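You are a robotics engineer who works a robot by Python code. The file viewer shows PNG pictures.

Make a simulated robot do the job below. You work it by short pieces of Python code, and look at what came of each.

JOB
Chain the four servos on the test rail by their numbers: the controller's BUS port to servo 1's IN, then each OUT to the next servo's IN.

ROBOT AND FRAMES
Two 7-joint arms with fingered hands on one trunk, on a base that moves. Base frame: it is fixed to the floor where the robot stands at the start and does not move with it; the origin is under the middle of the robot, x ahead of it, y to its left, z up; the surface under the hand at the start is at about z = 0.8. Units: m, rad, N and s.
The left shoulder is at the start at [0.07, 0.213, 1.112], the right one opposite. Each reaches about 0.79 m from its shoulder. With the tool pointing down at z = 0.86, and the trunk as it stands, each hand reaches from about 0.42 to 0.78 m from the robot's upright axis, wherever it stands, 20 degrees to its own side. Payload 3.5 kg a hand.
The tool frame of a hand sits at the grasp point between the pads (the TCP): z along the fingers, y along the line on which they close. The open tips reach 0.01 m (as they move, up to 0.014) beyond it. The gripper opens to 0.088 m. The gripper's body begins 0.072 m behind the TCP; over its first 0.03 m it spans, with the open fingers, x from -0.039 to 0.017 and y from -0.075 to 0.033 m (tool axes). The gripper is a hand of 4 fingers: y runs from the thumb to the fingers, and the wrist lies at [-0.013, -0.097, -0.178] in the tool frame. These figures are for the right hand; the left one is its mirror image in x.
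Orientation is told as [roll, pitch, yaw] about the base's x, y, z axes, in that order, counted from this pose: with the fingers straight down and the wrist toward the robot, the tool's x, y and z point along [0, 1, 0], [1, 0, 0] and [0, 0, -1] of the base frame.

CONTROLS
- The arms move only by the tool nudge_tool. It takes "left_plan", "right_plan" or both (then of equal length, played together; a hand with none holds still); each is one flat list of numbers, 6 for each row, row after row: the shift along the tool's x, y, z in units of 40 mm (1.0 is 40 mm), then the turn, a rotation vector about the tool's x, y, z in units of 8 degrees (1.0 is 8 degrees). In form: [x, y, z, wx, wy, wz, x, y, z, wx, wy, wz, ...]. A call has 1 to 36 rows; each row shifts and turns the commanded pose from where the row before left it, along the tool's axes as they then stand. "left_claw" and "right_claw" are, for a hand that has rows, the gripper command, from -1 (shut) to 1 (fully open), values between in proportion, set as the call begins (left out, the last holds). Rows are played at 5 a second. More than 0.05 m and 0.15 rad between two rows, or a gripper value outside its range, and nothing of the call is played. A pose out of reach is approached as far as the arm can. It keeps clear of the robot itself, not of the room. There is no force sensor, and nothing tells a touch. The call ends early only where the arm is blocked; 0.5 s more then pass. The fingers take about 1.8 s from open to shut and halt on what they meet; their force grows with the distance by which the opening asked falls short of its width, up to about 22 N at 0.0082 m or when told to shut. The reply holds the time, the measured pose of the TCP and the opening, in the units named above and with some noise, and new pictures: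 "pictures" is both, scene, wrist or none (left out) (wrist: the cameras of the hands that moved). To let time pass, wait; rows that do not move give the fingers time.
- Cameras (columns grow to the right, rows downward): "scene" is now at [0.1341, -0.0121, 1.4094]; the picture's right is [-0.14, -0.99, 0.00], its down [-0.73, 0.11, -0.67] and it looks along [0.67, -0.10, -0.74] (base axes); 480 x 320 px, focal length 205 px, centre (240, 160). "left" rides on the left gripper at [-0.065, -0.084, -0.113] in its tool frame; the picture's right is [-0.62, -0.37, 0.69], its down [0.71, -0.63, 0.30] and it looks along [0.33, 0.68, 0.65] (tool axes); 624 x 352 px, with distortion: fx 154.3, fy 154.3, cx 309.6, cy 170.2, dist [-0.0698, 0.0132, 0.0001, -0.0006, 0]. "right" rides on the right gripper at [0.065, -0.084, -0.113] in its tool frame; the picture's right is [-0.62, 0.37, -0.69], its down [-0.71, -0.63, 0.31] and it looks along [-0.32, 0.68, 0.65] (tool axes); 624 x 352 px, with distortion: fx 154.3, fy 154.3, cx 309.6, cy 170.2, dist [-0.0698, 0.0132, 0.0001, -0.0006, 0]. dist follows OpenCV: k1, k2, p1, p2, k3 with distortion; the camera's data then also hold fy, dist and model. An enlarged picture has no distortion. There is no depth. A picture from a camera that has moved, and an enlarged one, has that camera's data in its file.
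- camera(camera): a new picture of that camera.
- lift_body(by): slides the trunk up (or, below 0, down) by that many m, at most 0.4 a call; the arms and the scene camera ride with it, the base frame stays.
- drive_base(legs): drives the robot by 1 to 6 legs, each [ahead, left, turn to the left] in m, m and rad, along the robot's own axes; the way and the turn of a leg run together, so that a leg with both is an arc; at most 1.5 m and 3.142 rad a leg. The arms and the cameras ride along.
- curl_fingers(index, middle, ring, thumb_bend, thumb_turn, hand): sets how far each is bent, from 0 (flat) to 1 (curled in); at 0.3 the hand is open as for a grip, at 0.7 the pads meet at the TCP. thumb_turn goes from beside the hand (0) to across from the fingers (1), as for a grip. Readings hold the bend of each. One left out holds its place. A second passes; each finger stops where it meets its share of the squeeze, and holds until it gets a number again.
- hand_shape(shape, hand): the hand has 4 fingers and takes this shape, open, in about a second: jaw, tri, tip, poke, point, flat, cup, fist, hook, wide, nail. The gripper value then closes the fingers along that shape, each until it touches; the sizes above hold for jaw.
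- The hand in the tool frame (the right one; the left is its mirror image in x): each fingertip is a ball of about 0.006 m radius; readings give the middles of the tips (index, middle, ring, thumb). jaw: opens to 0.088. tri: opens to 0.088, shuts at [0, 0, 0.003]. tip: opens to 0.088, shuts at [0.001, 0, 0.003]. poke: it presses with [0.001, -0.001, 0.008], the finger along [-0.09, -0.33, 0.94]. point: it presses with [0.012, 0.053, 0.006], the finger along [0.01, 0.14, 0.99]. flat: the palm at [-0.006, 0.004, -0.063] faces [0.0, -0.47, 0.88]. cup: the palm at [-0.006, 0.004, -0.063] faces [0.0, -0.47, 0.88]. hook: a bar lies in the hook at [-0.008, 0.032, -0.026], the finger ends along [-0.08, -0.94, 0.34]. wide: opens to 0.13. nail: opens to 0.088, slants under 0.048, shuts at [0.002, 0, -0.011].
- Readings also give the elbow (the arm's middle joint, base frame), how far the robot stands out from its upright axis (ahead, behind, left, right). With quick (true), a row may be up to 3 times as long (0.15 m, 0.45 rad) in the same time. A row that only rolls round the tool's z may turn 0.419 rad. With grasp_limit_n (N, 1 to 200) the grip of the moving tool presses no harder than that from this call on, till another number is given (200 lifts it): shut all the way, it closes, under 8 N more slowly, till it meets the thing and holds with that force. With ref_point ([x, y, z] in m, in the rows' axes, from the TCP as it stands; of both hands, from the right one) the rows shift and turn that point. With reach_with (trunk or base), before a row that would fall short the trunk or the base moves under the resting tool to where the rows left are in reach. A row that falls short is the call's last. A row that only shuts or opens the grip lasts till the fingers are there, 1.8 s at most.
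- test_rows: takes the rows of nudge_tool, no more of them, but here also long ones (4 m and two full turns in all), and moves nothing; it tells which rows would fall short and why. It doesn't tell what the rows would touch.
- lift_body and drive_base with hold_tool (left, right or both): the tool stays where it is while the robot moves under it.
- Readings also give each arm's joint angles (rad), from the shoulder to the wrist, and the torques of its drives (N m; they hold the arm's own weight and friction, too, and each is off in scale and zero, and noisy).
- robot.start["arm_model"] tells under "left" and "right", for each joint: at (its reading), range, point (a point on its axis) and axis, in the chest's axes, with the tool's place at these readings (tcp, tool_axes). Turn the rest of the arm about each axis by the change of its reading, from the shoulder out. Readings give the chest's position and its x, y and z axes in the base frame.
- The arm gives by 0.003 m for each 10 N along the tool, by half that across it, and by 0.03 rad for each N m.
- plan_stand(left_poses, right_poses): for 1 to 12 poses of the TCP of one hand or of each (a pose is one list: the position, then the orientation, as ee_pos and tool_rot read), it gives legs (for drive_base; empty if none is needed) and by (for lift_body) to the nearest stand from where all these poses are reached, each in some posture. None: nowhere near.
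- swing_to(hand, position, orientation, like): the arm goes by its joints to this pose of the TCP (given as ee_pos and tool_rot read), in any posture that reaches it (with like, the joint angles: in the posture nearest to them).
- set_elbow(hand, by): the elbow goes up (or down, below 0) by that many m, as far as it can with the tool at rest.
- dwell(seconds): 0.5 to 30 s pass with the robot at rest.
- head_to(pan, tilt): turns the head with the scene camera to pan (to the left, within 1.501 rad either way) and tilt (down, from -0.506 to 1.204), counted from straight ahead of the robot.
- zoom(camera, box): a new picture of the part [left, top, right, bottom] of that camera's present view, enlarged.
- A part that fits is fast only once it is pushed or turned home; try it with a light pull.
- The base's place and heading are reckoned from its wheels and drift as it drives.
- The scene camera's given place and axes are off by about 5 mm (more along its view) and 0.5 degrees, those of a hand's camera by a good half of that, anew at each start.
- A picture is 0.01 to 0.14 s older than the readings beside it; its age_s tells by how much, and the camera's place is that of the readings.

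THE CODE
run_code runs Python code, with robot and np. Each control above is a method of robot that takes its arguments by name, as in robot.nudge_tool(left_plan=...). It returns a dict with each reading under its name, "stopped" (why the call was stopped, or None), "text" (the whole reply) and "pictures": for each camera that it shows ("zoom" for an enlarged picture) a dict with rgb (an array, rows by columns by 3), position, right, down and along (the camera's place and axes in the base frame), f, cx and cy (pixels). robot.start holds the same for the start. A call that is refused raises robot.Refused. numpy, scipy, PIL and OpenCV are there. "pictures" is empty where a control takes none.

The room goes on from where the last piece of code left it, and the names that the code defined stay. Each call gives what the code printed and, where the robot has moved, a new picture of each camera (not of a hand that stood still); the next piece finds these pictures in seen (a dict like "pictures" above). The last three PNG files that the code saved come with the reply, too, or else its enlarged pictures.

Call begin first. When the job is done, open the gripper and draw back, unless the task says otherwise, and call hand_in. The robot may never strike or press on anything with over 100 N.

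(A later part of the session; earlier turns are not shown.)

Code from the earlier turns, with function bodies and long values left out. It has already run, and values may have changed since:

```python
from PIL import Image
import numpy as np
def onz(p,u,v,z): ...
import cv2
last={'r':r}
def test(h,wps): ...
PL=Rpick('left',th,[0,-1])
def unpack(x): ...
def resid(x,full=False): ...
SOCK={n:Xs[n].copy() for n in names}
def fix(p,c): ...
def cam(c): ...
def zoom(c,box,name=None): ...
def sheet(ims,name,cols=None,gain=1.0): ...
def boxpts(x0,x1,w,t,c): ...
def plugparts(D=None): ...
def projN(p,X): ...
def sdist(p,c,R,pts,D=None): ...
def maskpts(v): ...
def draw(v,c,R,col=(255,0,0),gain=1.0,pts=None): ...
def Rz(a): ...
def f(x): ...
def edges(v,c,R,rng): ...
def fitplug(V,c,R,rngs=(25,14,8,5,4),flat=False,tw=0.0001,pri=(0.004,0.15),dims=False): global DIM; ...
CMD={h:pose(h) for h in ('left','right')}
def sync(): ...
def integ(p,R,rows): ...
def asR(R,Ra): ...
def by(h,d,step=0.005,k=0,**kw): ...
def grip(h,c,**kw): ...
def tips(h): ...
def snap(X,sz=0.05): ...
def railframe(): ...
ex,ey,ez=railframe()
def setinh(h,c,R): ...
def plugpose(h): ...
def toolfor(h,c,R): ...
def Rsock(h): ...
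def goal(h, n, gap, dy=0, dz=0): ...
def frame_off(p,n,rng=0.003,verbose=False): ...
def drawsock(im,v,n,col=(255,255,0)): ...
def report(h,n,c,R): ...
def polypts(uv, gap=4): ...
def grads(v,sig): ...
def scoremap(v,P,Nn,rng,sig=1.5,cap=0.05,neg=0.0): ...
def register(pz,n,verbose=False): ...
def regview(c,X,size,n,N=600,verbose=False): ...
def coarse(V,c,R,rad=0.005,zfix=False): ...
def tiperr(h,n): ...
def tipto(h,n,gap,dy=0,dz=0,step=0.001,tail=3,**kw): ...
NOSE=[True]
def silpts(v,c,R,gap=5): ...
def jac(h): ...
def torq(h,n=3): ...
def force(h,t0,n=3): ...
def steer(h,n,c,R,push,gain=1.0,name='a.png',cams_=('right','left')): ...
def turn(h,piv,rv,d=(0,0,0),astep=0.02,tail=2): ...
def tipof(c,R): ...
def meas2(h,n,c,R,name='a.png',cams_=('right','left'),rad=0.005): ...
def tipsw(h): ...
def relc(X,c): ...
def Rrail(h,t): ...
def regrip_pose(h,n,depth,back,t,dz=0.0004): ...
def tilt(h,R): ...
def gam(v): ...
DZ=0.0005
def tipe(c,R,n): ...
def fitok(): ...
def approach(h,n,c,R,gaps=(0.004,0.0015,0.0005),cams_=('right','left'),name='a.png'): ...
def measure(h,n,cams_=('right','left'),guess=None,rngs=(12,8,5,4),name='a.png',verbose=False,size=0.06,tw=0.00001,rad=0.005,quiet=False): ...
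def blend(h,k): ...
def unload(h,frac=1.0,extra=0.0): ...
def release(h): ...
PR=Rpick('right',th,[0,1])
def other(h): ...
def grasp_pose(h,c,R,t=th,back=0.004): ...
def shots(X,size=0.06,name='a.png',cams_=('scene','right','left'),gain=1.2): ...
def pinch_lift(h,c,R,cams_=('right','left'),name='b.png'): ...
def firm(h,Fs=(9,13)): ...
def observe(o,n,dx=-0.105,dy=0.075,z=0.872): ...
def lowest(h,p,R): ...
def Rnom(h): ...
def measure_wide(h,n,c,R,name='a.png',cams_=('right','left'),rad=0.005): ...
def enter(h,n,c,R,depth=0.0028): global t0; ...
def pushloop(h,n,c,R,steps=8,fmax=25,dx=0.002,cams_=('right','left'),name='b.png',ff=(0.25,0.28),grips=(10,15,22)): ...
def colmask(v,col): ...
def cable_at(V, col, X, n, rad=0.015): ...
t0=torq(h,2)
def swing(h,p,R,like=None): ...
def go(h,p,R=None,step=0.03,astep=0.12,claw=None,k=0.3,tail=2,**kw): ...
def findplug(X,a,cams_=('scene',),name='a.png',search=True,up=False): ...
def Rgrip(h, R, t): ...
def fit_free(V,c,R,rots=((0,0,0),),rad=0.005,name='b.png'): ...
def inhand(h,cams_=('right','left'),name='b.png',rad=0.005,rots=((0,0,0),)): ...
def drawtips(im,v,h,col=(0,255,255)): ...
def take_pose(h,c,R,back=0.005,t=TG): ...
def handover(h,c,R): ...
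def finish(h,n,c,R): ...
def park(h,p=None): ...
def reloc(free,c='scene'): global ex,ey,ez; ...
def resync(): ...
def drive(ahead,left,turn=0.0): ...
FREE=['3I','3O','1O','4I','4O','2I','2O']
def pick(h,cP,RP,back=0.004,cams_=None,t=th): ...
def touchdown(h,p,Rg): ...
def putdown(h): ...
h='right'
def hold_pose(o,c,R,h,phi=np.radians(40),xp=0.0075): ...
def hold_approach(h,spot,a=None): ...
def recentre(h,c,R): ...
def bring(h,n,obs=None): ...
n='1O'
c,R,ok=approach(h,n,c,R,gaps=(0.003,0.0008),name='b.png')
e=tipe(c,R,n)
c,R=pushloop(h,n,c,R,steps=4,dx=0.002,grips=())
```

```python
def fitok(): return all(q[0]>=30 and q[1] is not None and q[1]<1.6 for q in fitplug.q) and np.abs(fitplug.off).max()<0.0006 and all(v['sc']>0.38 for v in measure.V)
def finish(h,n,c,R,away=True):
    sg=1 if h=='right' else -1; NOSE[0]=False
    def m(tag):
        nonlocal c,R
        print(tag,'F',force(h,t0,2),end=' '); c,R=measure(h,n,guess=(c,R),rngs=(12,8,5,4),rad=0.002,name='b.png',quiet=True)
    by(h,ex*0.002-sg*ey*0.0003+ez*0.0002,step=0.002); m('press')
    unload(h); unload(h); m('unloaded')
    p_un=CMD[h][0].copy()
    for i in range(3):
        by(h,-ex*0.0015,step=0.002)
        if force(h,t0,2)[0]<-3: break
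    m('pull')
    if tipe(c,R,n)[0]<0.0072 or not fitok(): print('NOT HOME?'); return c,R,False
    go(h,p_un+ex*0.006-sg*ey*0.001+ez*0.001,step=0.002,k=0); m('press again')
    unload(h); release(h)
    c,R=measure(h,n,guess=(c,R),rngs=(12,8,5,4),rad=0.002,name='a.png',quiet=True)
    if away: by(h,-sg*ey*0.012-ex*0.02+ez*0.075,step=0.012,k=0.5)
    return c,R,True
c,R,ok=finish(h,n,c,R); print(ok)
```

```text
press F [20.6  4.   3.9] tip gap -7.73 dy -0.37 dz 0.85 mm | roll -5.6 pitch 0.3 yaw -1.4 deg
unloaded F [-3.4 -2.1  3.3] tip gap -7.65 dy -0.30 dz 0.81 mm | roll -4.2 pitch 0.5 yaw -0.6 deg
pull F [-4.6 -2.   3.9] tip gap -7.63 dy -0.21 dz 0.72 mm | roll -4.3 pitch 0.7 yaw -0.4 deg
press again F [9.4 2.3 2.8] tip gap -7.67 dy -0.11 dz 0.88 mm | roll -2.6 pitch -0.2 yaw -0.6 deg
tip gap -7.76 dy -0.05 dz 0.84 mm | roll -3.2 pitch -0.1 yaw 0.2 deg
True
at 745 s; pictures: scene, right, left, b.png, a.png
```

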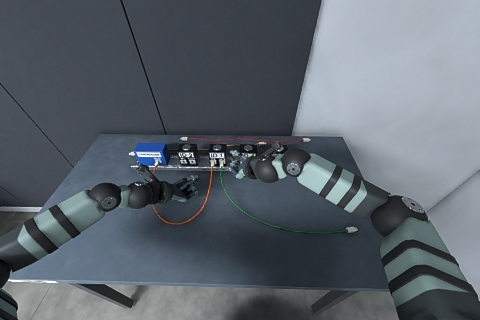

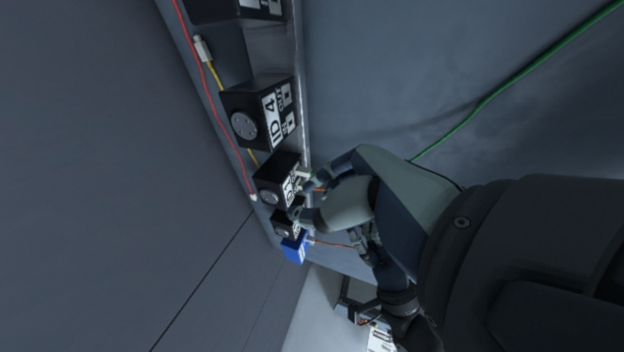

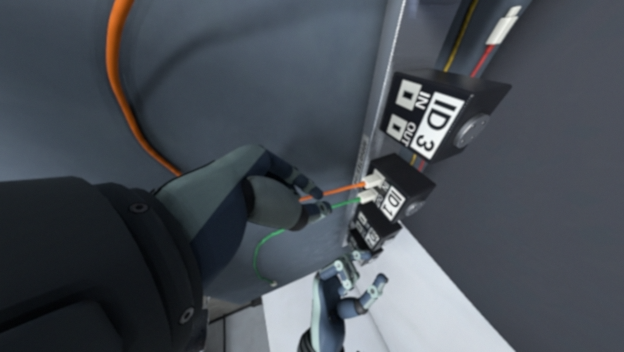

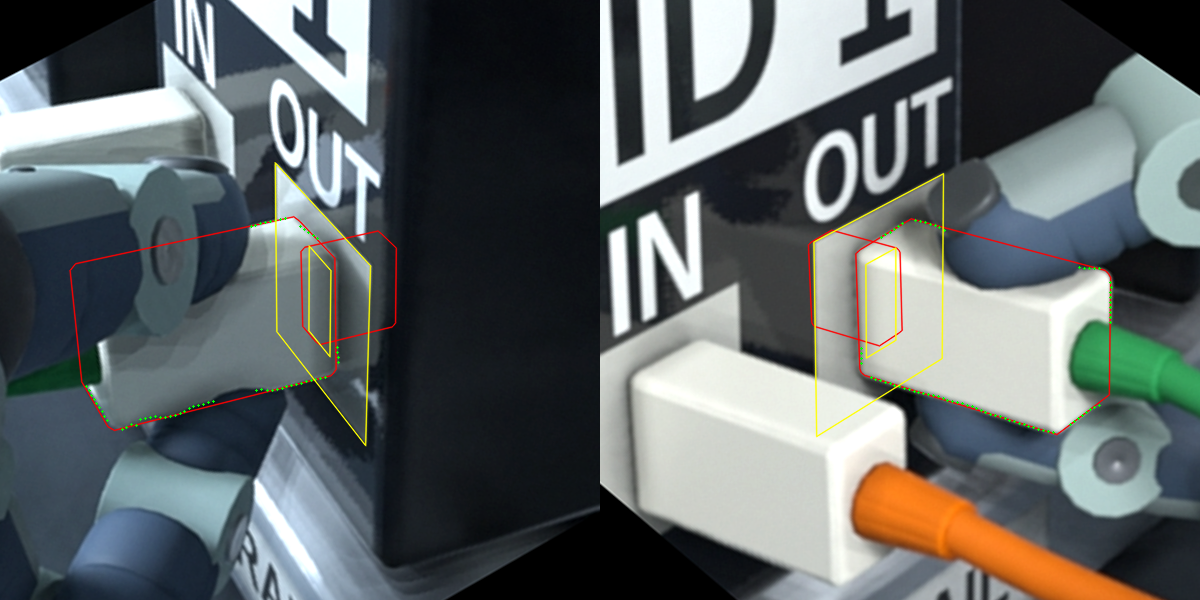

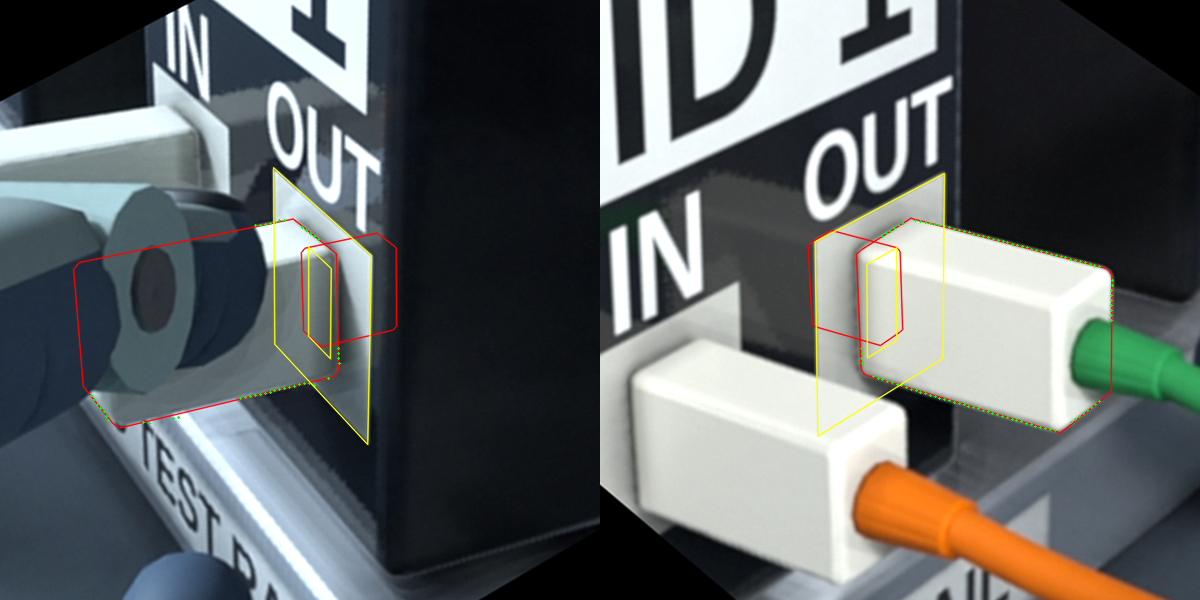

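```python
FREE.remove('1O')
by('left',[-0.02,0.02,0.07],step=0.015)
park('right'); park('left')
Ps=cam('scene'); Image.fromarray(cv2.resize(Ps['rgb'],None,fx=2.5,fy=2.5,interpolation=cv2.INTER_CUBIC)).save('b.png')
print('corner',onz(Ps,422,218,0))
X=onz(Ps,351,229,0.805); print(X)
print({k:v for k,v in last['r'].items() if k not in('pictures','text')})
```

```text
corner [ 1.10748201 -1.70681289  0.        ]
[ 0.63538403 -0.68434799  0.805     ]
{'stopped': None, 'clock': 758.8, 'left_ee_pos': [0.7032, -0.0724, 0.9702], 'left_tool_rot': [-0.783, -0.001, 0.004], 'left_opening': 0.0056, 'left_shape': 'tip', 'left_bend': [0.68, 0.93, 0.95, 0.68, 1.0], 'left_fingertips': [[-0.0016, 0.0078, 0.0036], [0.0077, -0.0028, -0.0396], [0.021, -0.0052, -0.0459], [0.0001, -0.009, 0.0037]], 'left_joint angles': [1.412, 1.45, 1.834, 1.916, 0.721, -0.244, -0.695], 'left_joint torques': [7.73, 2.13, 7.39, 0.17, -1.0, -0.16, 0.01], 'left_elbow': [0.3402, 0.1615, 1.1063], 'right_ee_pos': [0.7043, -0.6139, 0.9707], 'right_tool_rot': [0.786, 0.001, 0.006], 'right_opening': 0.0205, 'right_shape': 'tip', 'right_bend': [0.6, 0.93, 0.95, 0.62, 1.0], 'right_fingertips': [[-0.0002, 0.0158, 0.0031], [-0.0066, -0.0036, -0.0399], [-0.0207, -0.0061, -0.0463], [0.0001, -0.0161, 0.0029]], 'right_joint angles': [1.449, 1.45, 1.796, 1.902, 0.719, -0.265, -0.705], 'right_joint torques': [6.86, 1.23, 8.0, -0.17, -1.04, -0.04, 0.01], 'right_elbow': [0.3417, -0.8456, 1.1066], "left joints allow a turn about the tool's z of": [3.84, -2.793], 'trunk travel left (down, up)': [-0.671, 0.169], 'robot x, y, heading': [0.2042, -0.3426, 0.0], 'stands out': [0.535, 0.265, 0.566, 0.565], 'chest position': [0.2084, -0.3407, 1.1081], 'chest axes': [[1.0, -0.0006, -0.0024], [0.0006, 1.0, 0.0], [0.0024, 0.0, 1.0]], 'head pan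, tilt': [0.002, 0.798]}
at 759 s; pictures: scene, right, left, b.png
```

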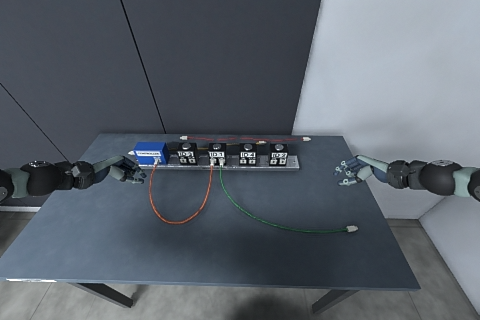

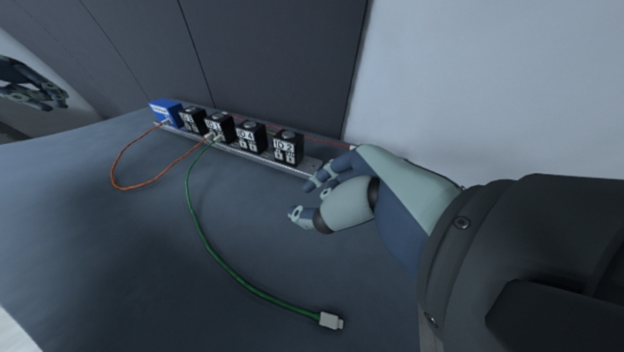

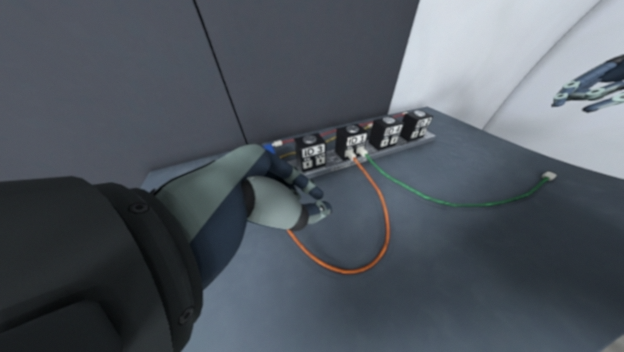

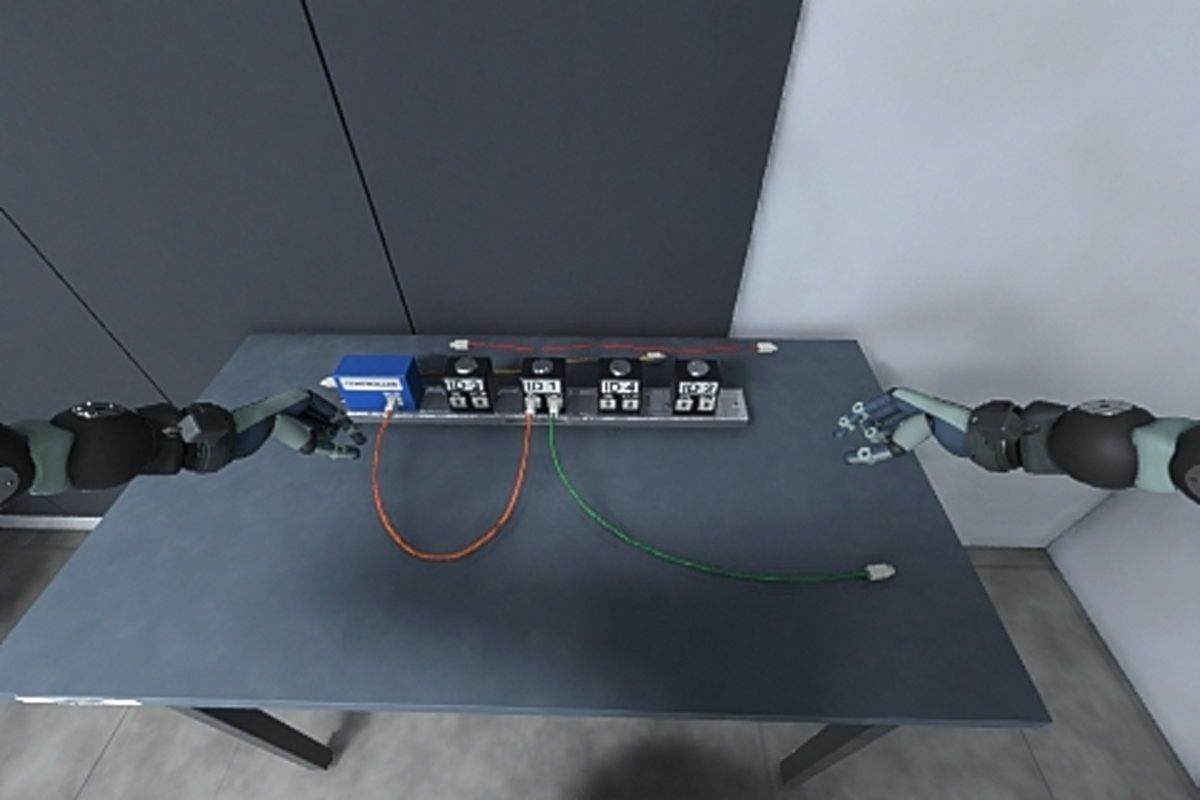

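```python
drive(0,-0.15); reloc(FREE)
go('right',[0.66,-0.80,0.90],PR)
V=shots(X,0.08,'b.png',cams_=('scene','right'))
```

```text
base [0.2051, -0.4975, -0.007]
Traceback (most recent call last):
  File "code105", line 1, in <module>
    drive(0,-0.15); reloc(FREE)
                    ~~~~~^^^^^^
  File "code88", line 16, in reloc
    ex,ey,ez=railframe(); print('reloc',len(A),'shift',((cb-ca)*1000).round(1),'turn %.4f'%an,'res',np.abs(res*1000).max().round(2))
             ~~~~~~~~~^^
  File "code28", line 4, in railframe
    P_=np.array([SOCK[n] for n in names]); u=P_[0]-P_[-1]; u[2]=0; u/=np.linalg.norm(u)
                 ~~~~^^^
KeyError: 'save'
at 763 s; pictures: scene, right, left, 2205_zoom.png, 2206_zoom.png, 2207_zoom.png
```

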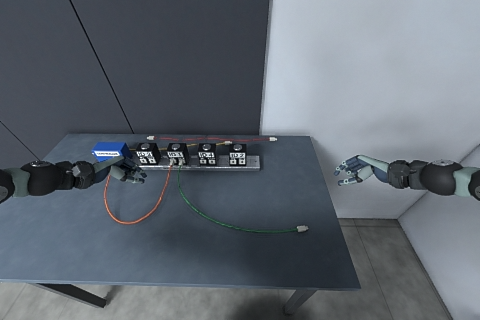

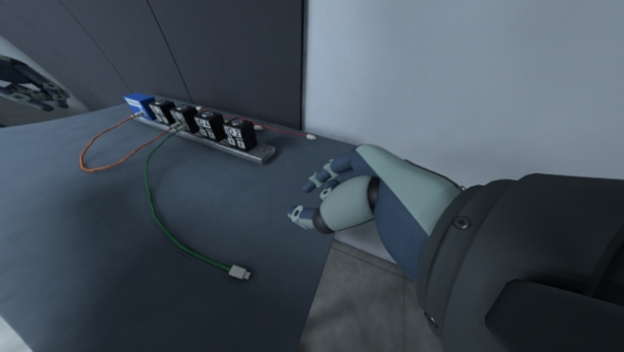

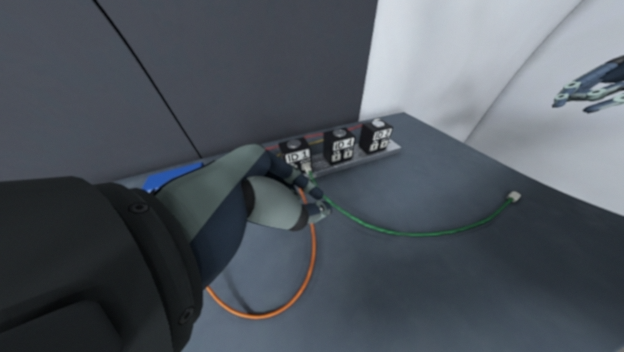

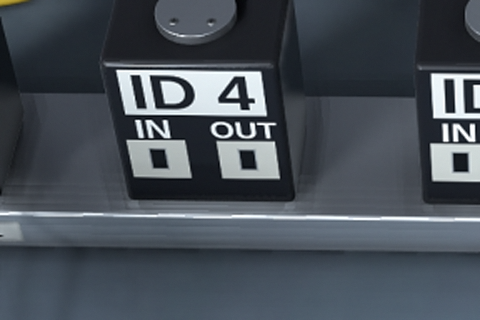

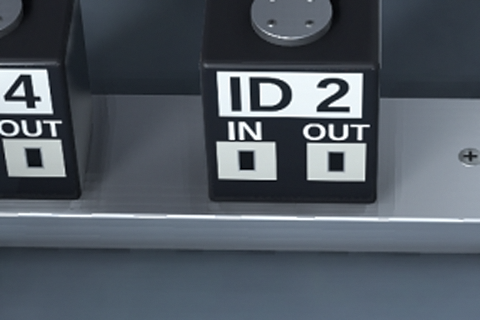

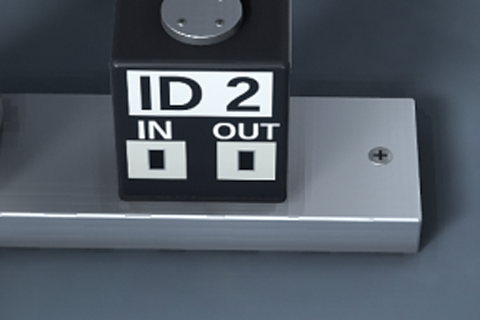

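```python
names=['B','3I','3O','1I','1O','4I','4O','2I','2O']
print(SOCK)
go('left',[0.62,-0.25,0.97],PL)
reloc(FREE); reloc(FREE)
go('right',[0.66,-0.80,0.90],PR)
V=shots(X,0.08,'b.png',cams_=('scene','right'))
```

```text
{'B': array([ 0.89277181, -0.03053016,  0.84610583]), '3I': array([ 0.89042565, -0.1282196 ,  0.84621344]), '3O': array([ 0.88975763, -0.16214513,  0.84613902]), '1I': array([ 0.88805579, -0.24294371,  0.84605309]), '1O': array([ 0.88739618, -0.27698018,  0.84604818]), '4I': array([ 0.885574  , -0.35773709,  0.84592534]), '4O': array([ 0.88487254, -0.39192046,  0.84572261]), '2I': array([ 0.88311591, -0.47299802,  0.84570682]), '2O': array([ 0.88248193, -0.50716518,  0.84564938])}
reloc 6 shift [0. 0.] turn -0.0001 res 1.21
reloc 6 shift [ 0. -0.] turn -0.0000 res 1.22
at 766 s; pictures: scene, right, left, b.png
```

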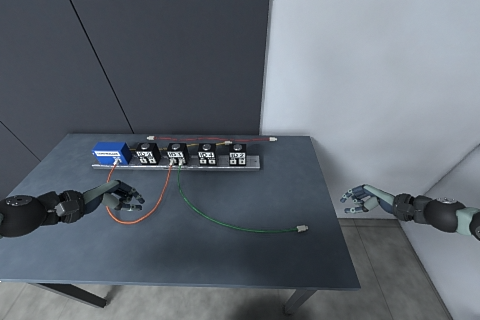

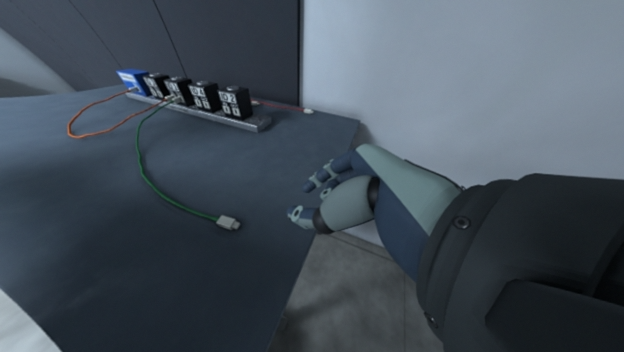

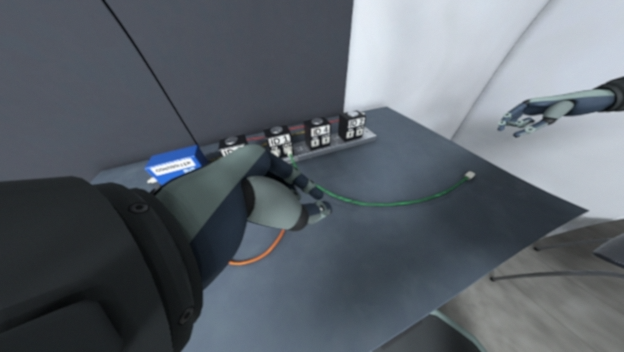

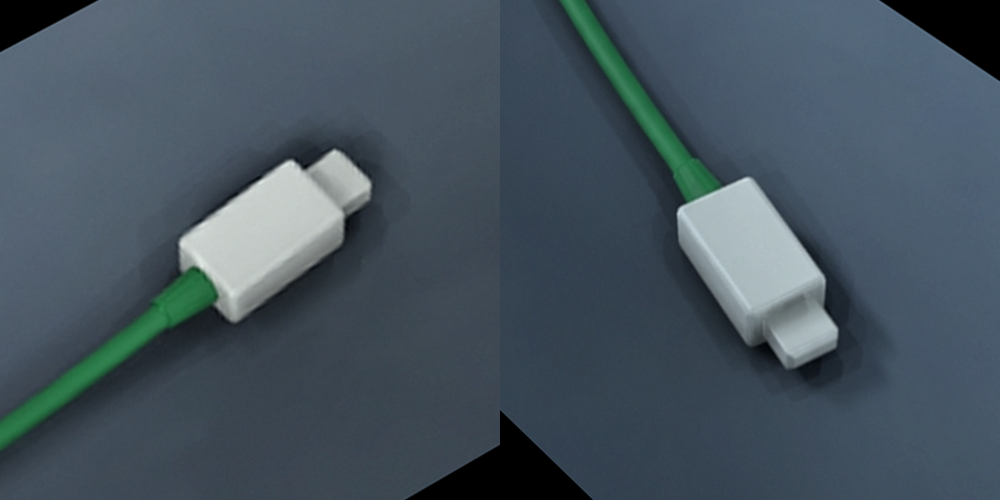

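```python
h='left'
go('right',[0.645,-0.83,0.875],PR)
cP,RP=findplug(X,[0.1,-1],('scene','right'))
p_,Rg=grasp_pose(h,cP,RP)
print(test(h,[(p_+[0,0,0.09],Rg),(p_,Rg)]))
```

```text
plug [ 0.6353 -0.6871  0.805 ] dir -82.4 score 0.90 [(119, 0.48), (127, 0.03)] [[0.7, 0.0, -0.4], [-0.3, -0.1, 0.3]]
every row is in reach
left fingertips at the last pose, as now bent (base frame): [[0.643, -0.684, 0.808], [0.627, -0.649, 0.832], [0.623, -0.636, 0.827], [0.626, -0.685, 0.807]]
at 767 s; pictures: scene, right, a.png
```

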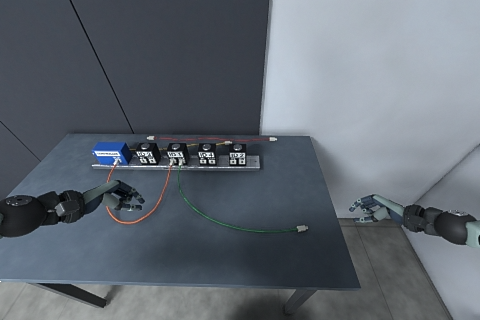

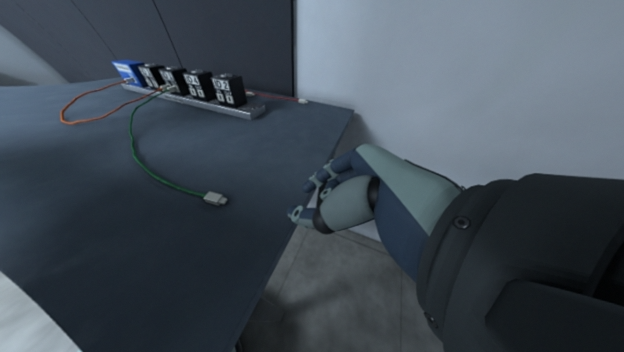

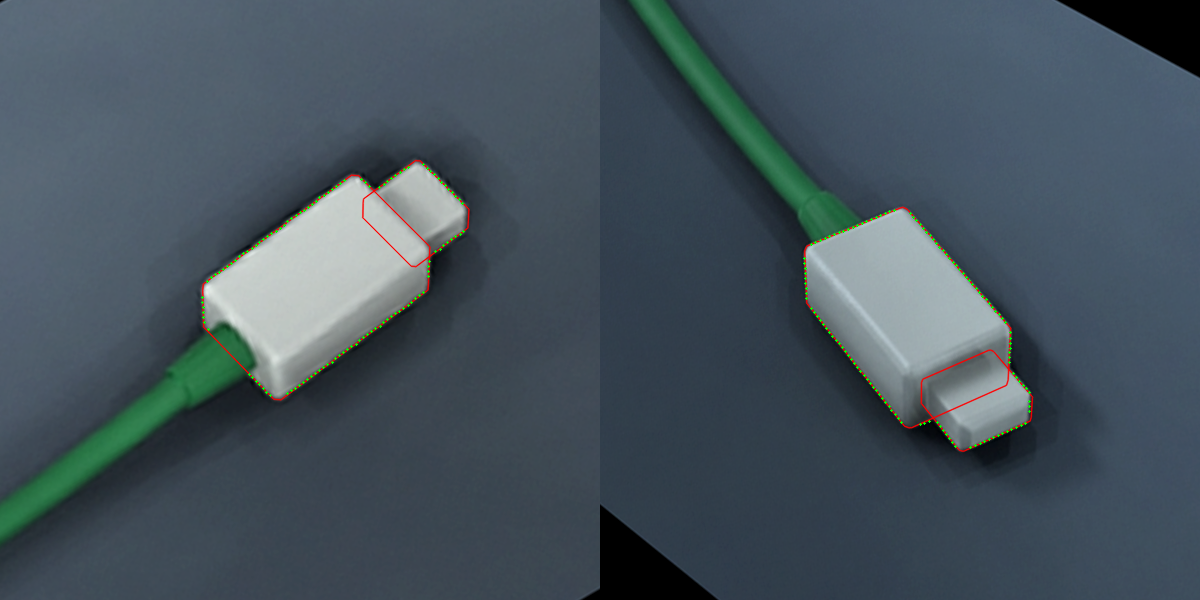

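```python
c,R=pick(h,cP,RP)
```

```text
down to 0.8069 [0.1, 0.3, 0.3, -0.4, -1.1, -4.6]
tips (array([-0.0006,  0.013 ,  0.0028]), array([ 0.0003, -0.0092,  0.0028]))
fit score 0.65 (0, 0, 0) [(116, 0.45), (119, 0.45)] miss [0.1, 0.1]
moved in hand [1.5 1.5 0.9] [-1.7 -5.4 -0.8] tips [[-5.0, 11.8, 2.6], [-5.4, -10.3, 1.3]]
at 786 s; pictures: scene, left, b.png
```

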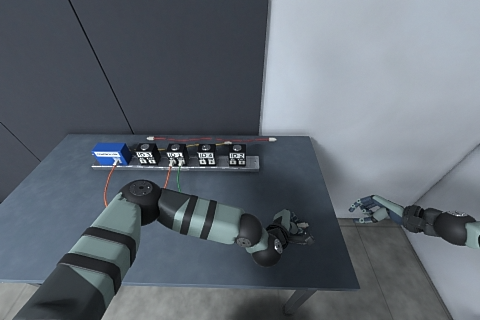

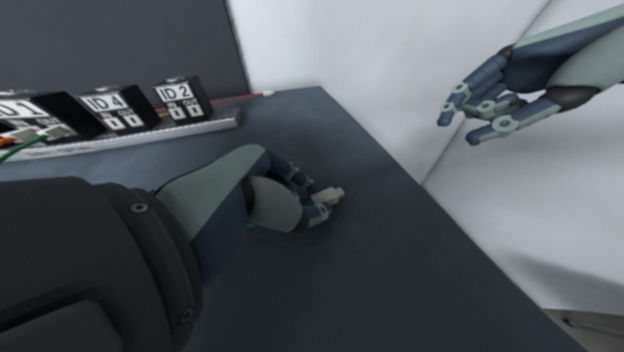

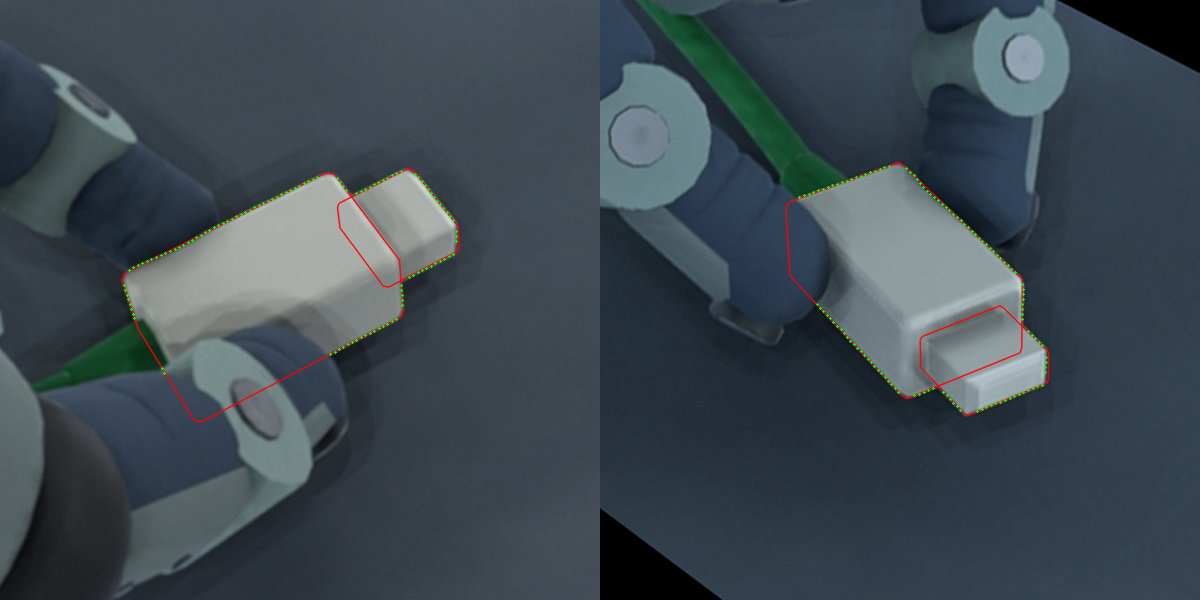

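```python
c,R=hold_approach(h,[0.68,-0.60,0.89],[0,-1])
```

```text
every row is in reach
fit score 0.55 (0, -6, 0) [(41, 0.16), (123, 0.45)] miss [0.6, 0.6]
moved in hand [-0.3 -0.3 -1. ] [-0.4 -6.3  1.8] tips [[-4.6, 12.3, 3.9], [-5.0, -10.9, 3.6]]
fit score 0.52 (0, 0, 0) [(82, 0.28), (76, 0.38)] miss [0.3, 0.3]
moved in hand [0.4 0.  0.8] [ 0.4 -1.8 -0.9] tips [[-5.1, 12.2, 3.2], [-5.2, -11.0, 3.1]]
holder tips [[7.0, 0.5, -18.8], [7.8, 1.1, 16.5]]
at 800 s; pictures: scene, right, left, a.png, b.png
```

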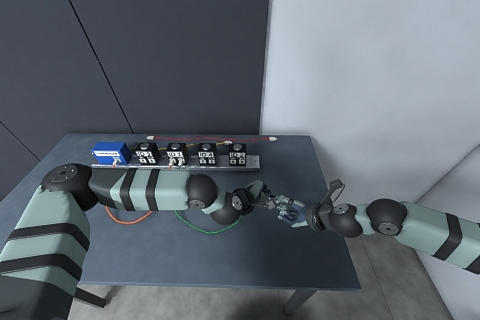

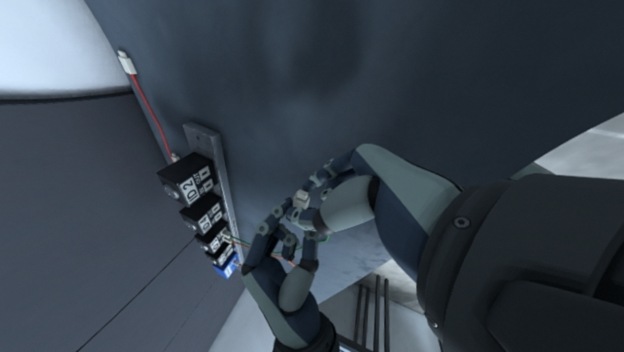

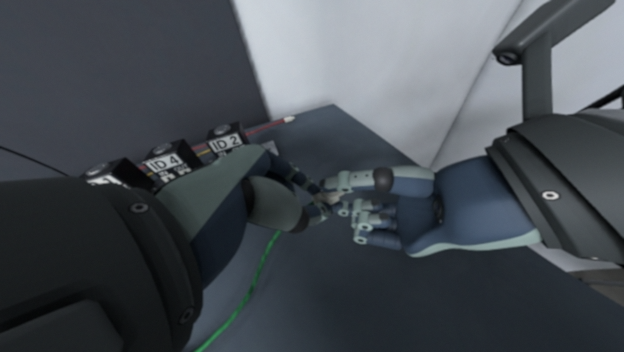

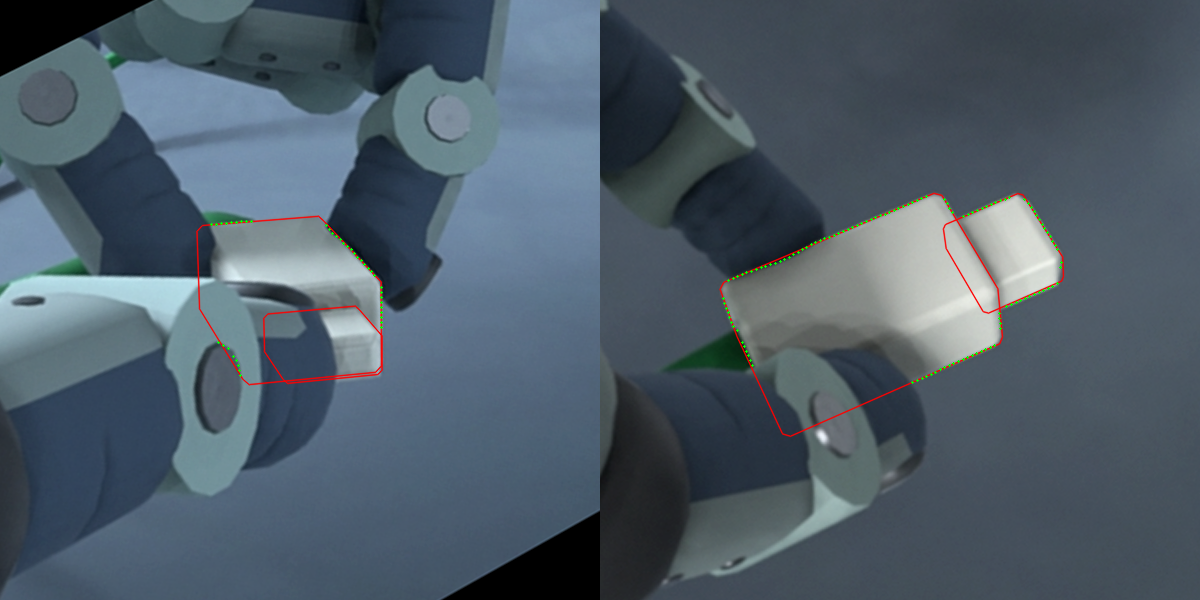

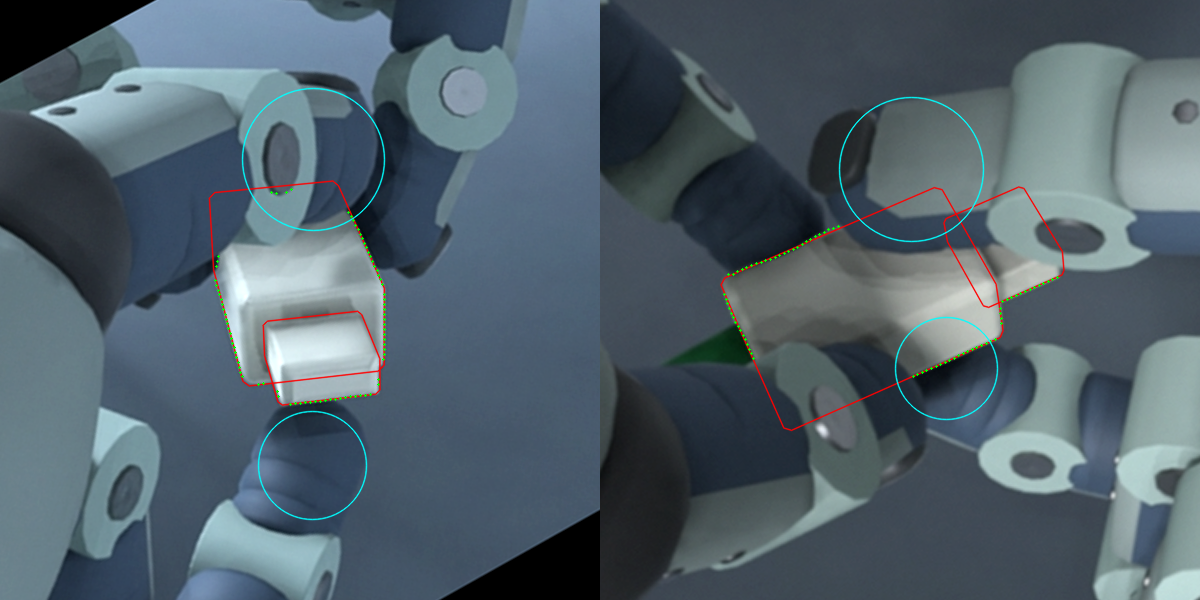

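```python
c,R=recentre(h,c,R)
```

```text
holder (array([0.0013, 0.0092, 0.0033]), array([-0.0004, -0.009 ,  0.0029]))
fit score 0.51 (0, 0, 0) [(101, 0.36), (63, 0.11)] miss [0.3, 0.3]
moved in hand [ 0.2 -0.4 -0.3] [1.5 2.4 0.9] tips [[6.7, 0.7, -9.0], [5.7, -0.2, 9.3]]
fit score 0.52 (0, 0, 0) [(101, 0.48), (62, 0.05)] miss [0.3, 0.3]
moved in hand [-0.4  0.1 -0.1] [0.2 1.  0.4] tips [[7.2, 0.6, -8.7], [5.9, -0.3, 9.5]]
taker tips [[-4.9, 17.9, 0.1], [-5.5, -17.9, 0.6]]
at 808 s; pictures: scene, right, left, a.png, b.png
```

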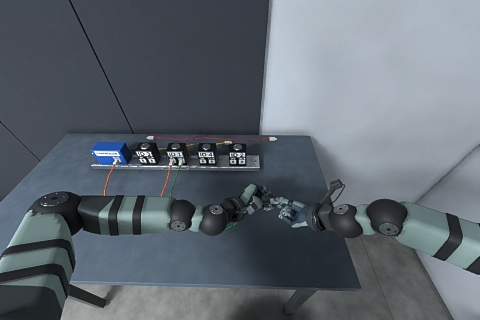

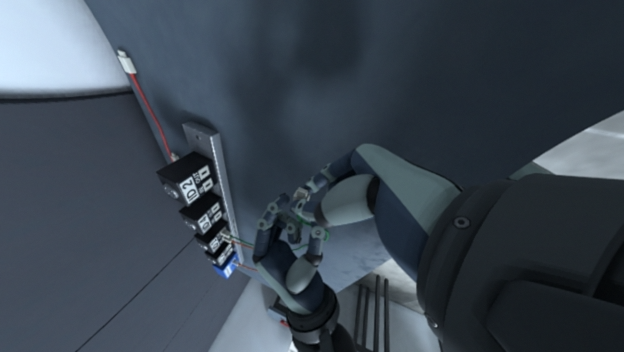

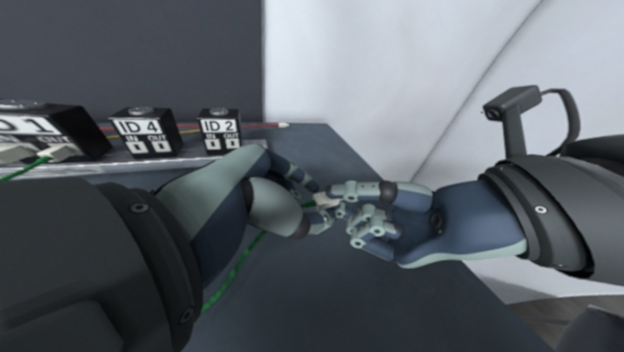

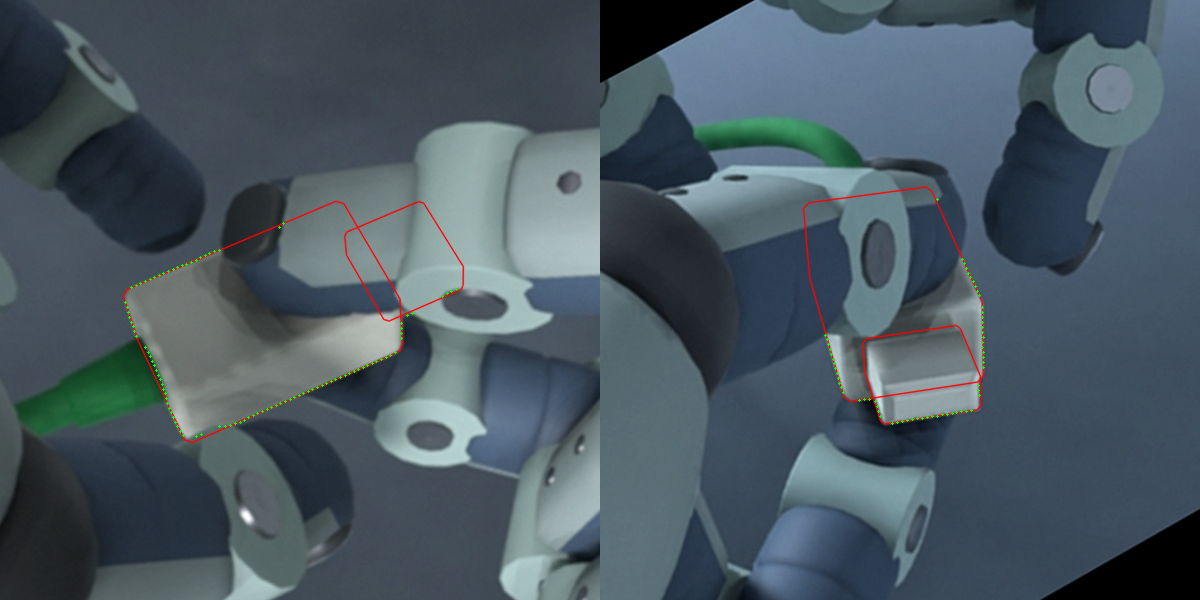

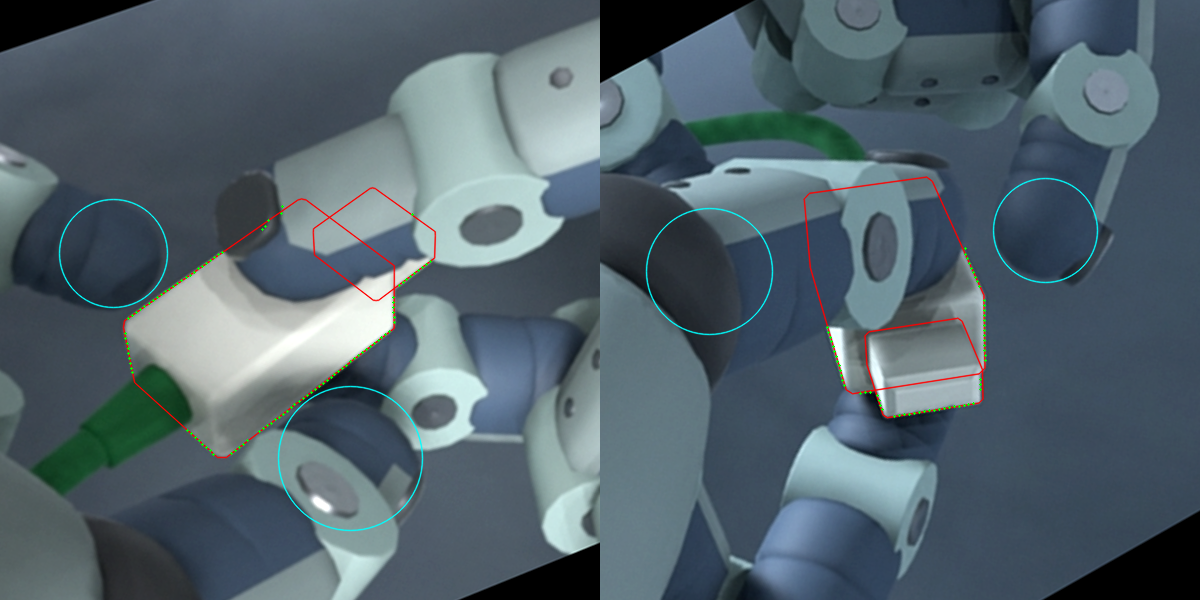

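```python
c,R=handover(h,c,R)
n='2I'
p_,R_=goal(h,n,0.02,dz=DZ); po,Ro=observe('right',n)
print(test('right',[(np.array([0.74,-0.70,0.96]),Ro),(po,Ro)]).split('\n')[0])
```

```text
taken (array([-0.0009,  0.0109,  0.0033]), array([-0.0005, -0.0118,  0.0031]))
fit score 0.65 (0, 0, 0) [(85, 0.04), (106, 0.47)] miss [0.2, 0.2]
moved in hand [-0.1  0.   0.4] [-0.5 -2.3 -0.8] tips [[-4.2, 11.1, 0.6], [-4.5, -11.6, 0.3]]
every row is in reach
at 816 s; pictures: scene, right, left, b.png
```

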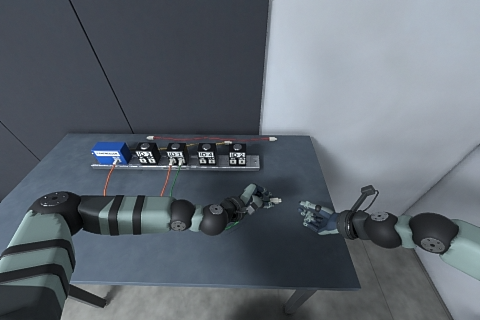

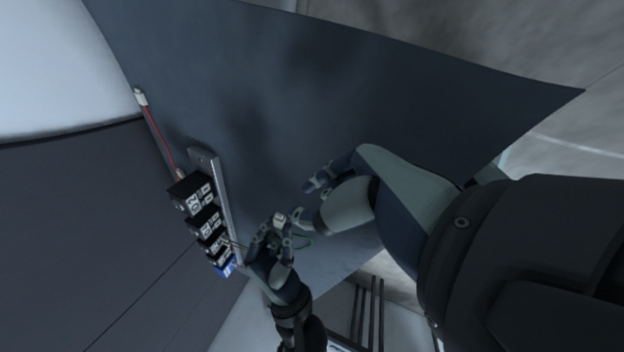

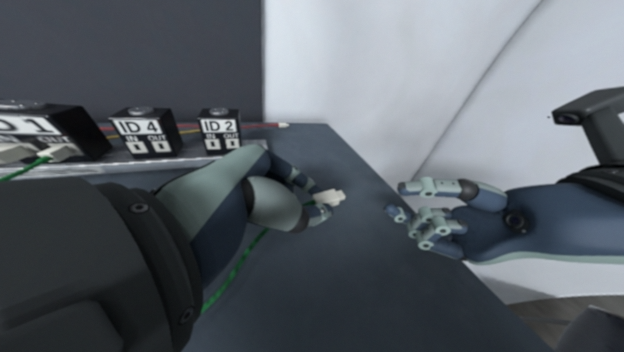

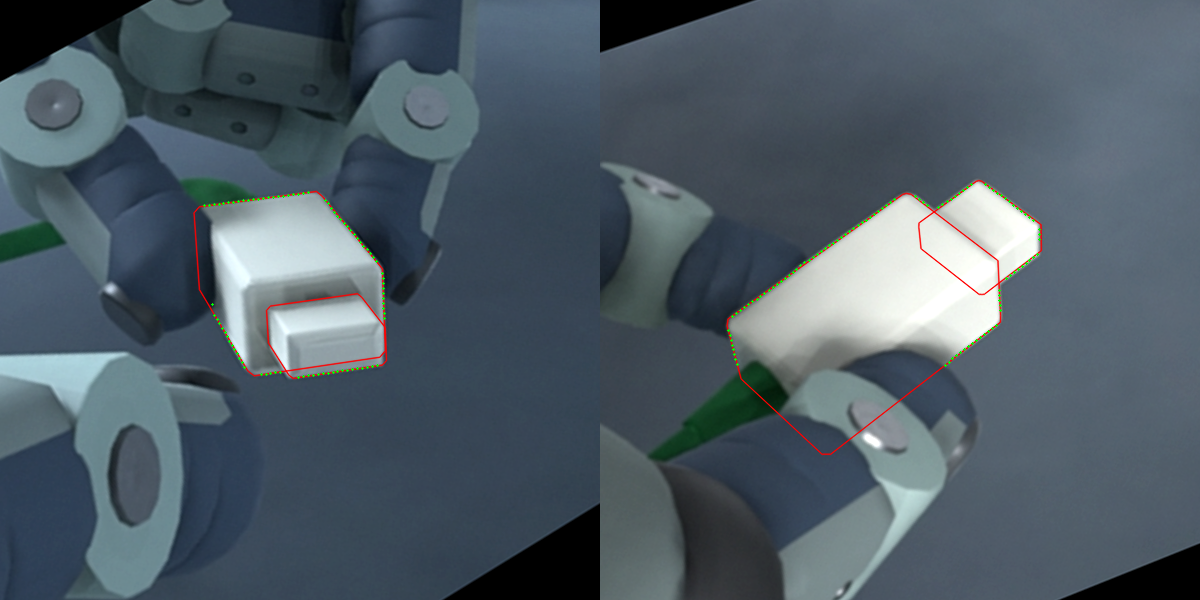

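```python
c,R=bring(h,n)
```

```text
(np.float64(0.8102), array([ 0.793, -0.348,  0.931])) every row is in reach
left [0.8381, -0.4684, 0.8455] [-0.39, 1.567, 2.046] open 0.0081 q [1.157, 0.597, 1.74, 1.578, 0.508, 0.387, 1.426] elb [0.5176, -0.142, 1.0032]
right [0.776, -0.545, 0.8714] [0.229, 1.568, -2.152] open 0.0053 q [1.323, 0.792, 1.529, 1.89, 0.456, 0.394, 1.567] elb [0.4977, -0.8969, 1.0492]
tip gap 17.86 dy -0.94 dz 0.62 mm | roll 0.2 pitch -1.6 yaw 0.0 deg
tip gap 7.94 dy 0.57 dz 0.54 mm | roll 0.3 pitch 0.0 yaw -0.0 deg
at 831 s; pictures: scene, right, left, a.png, c.png
```

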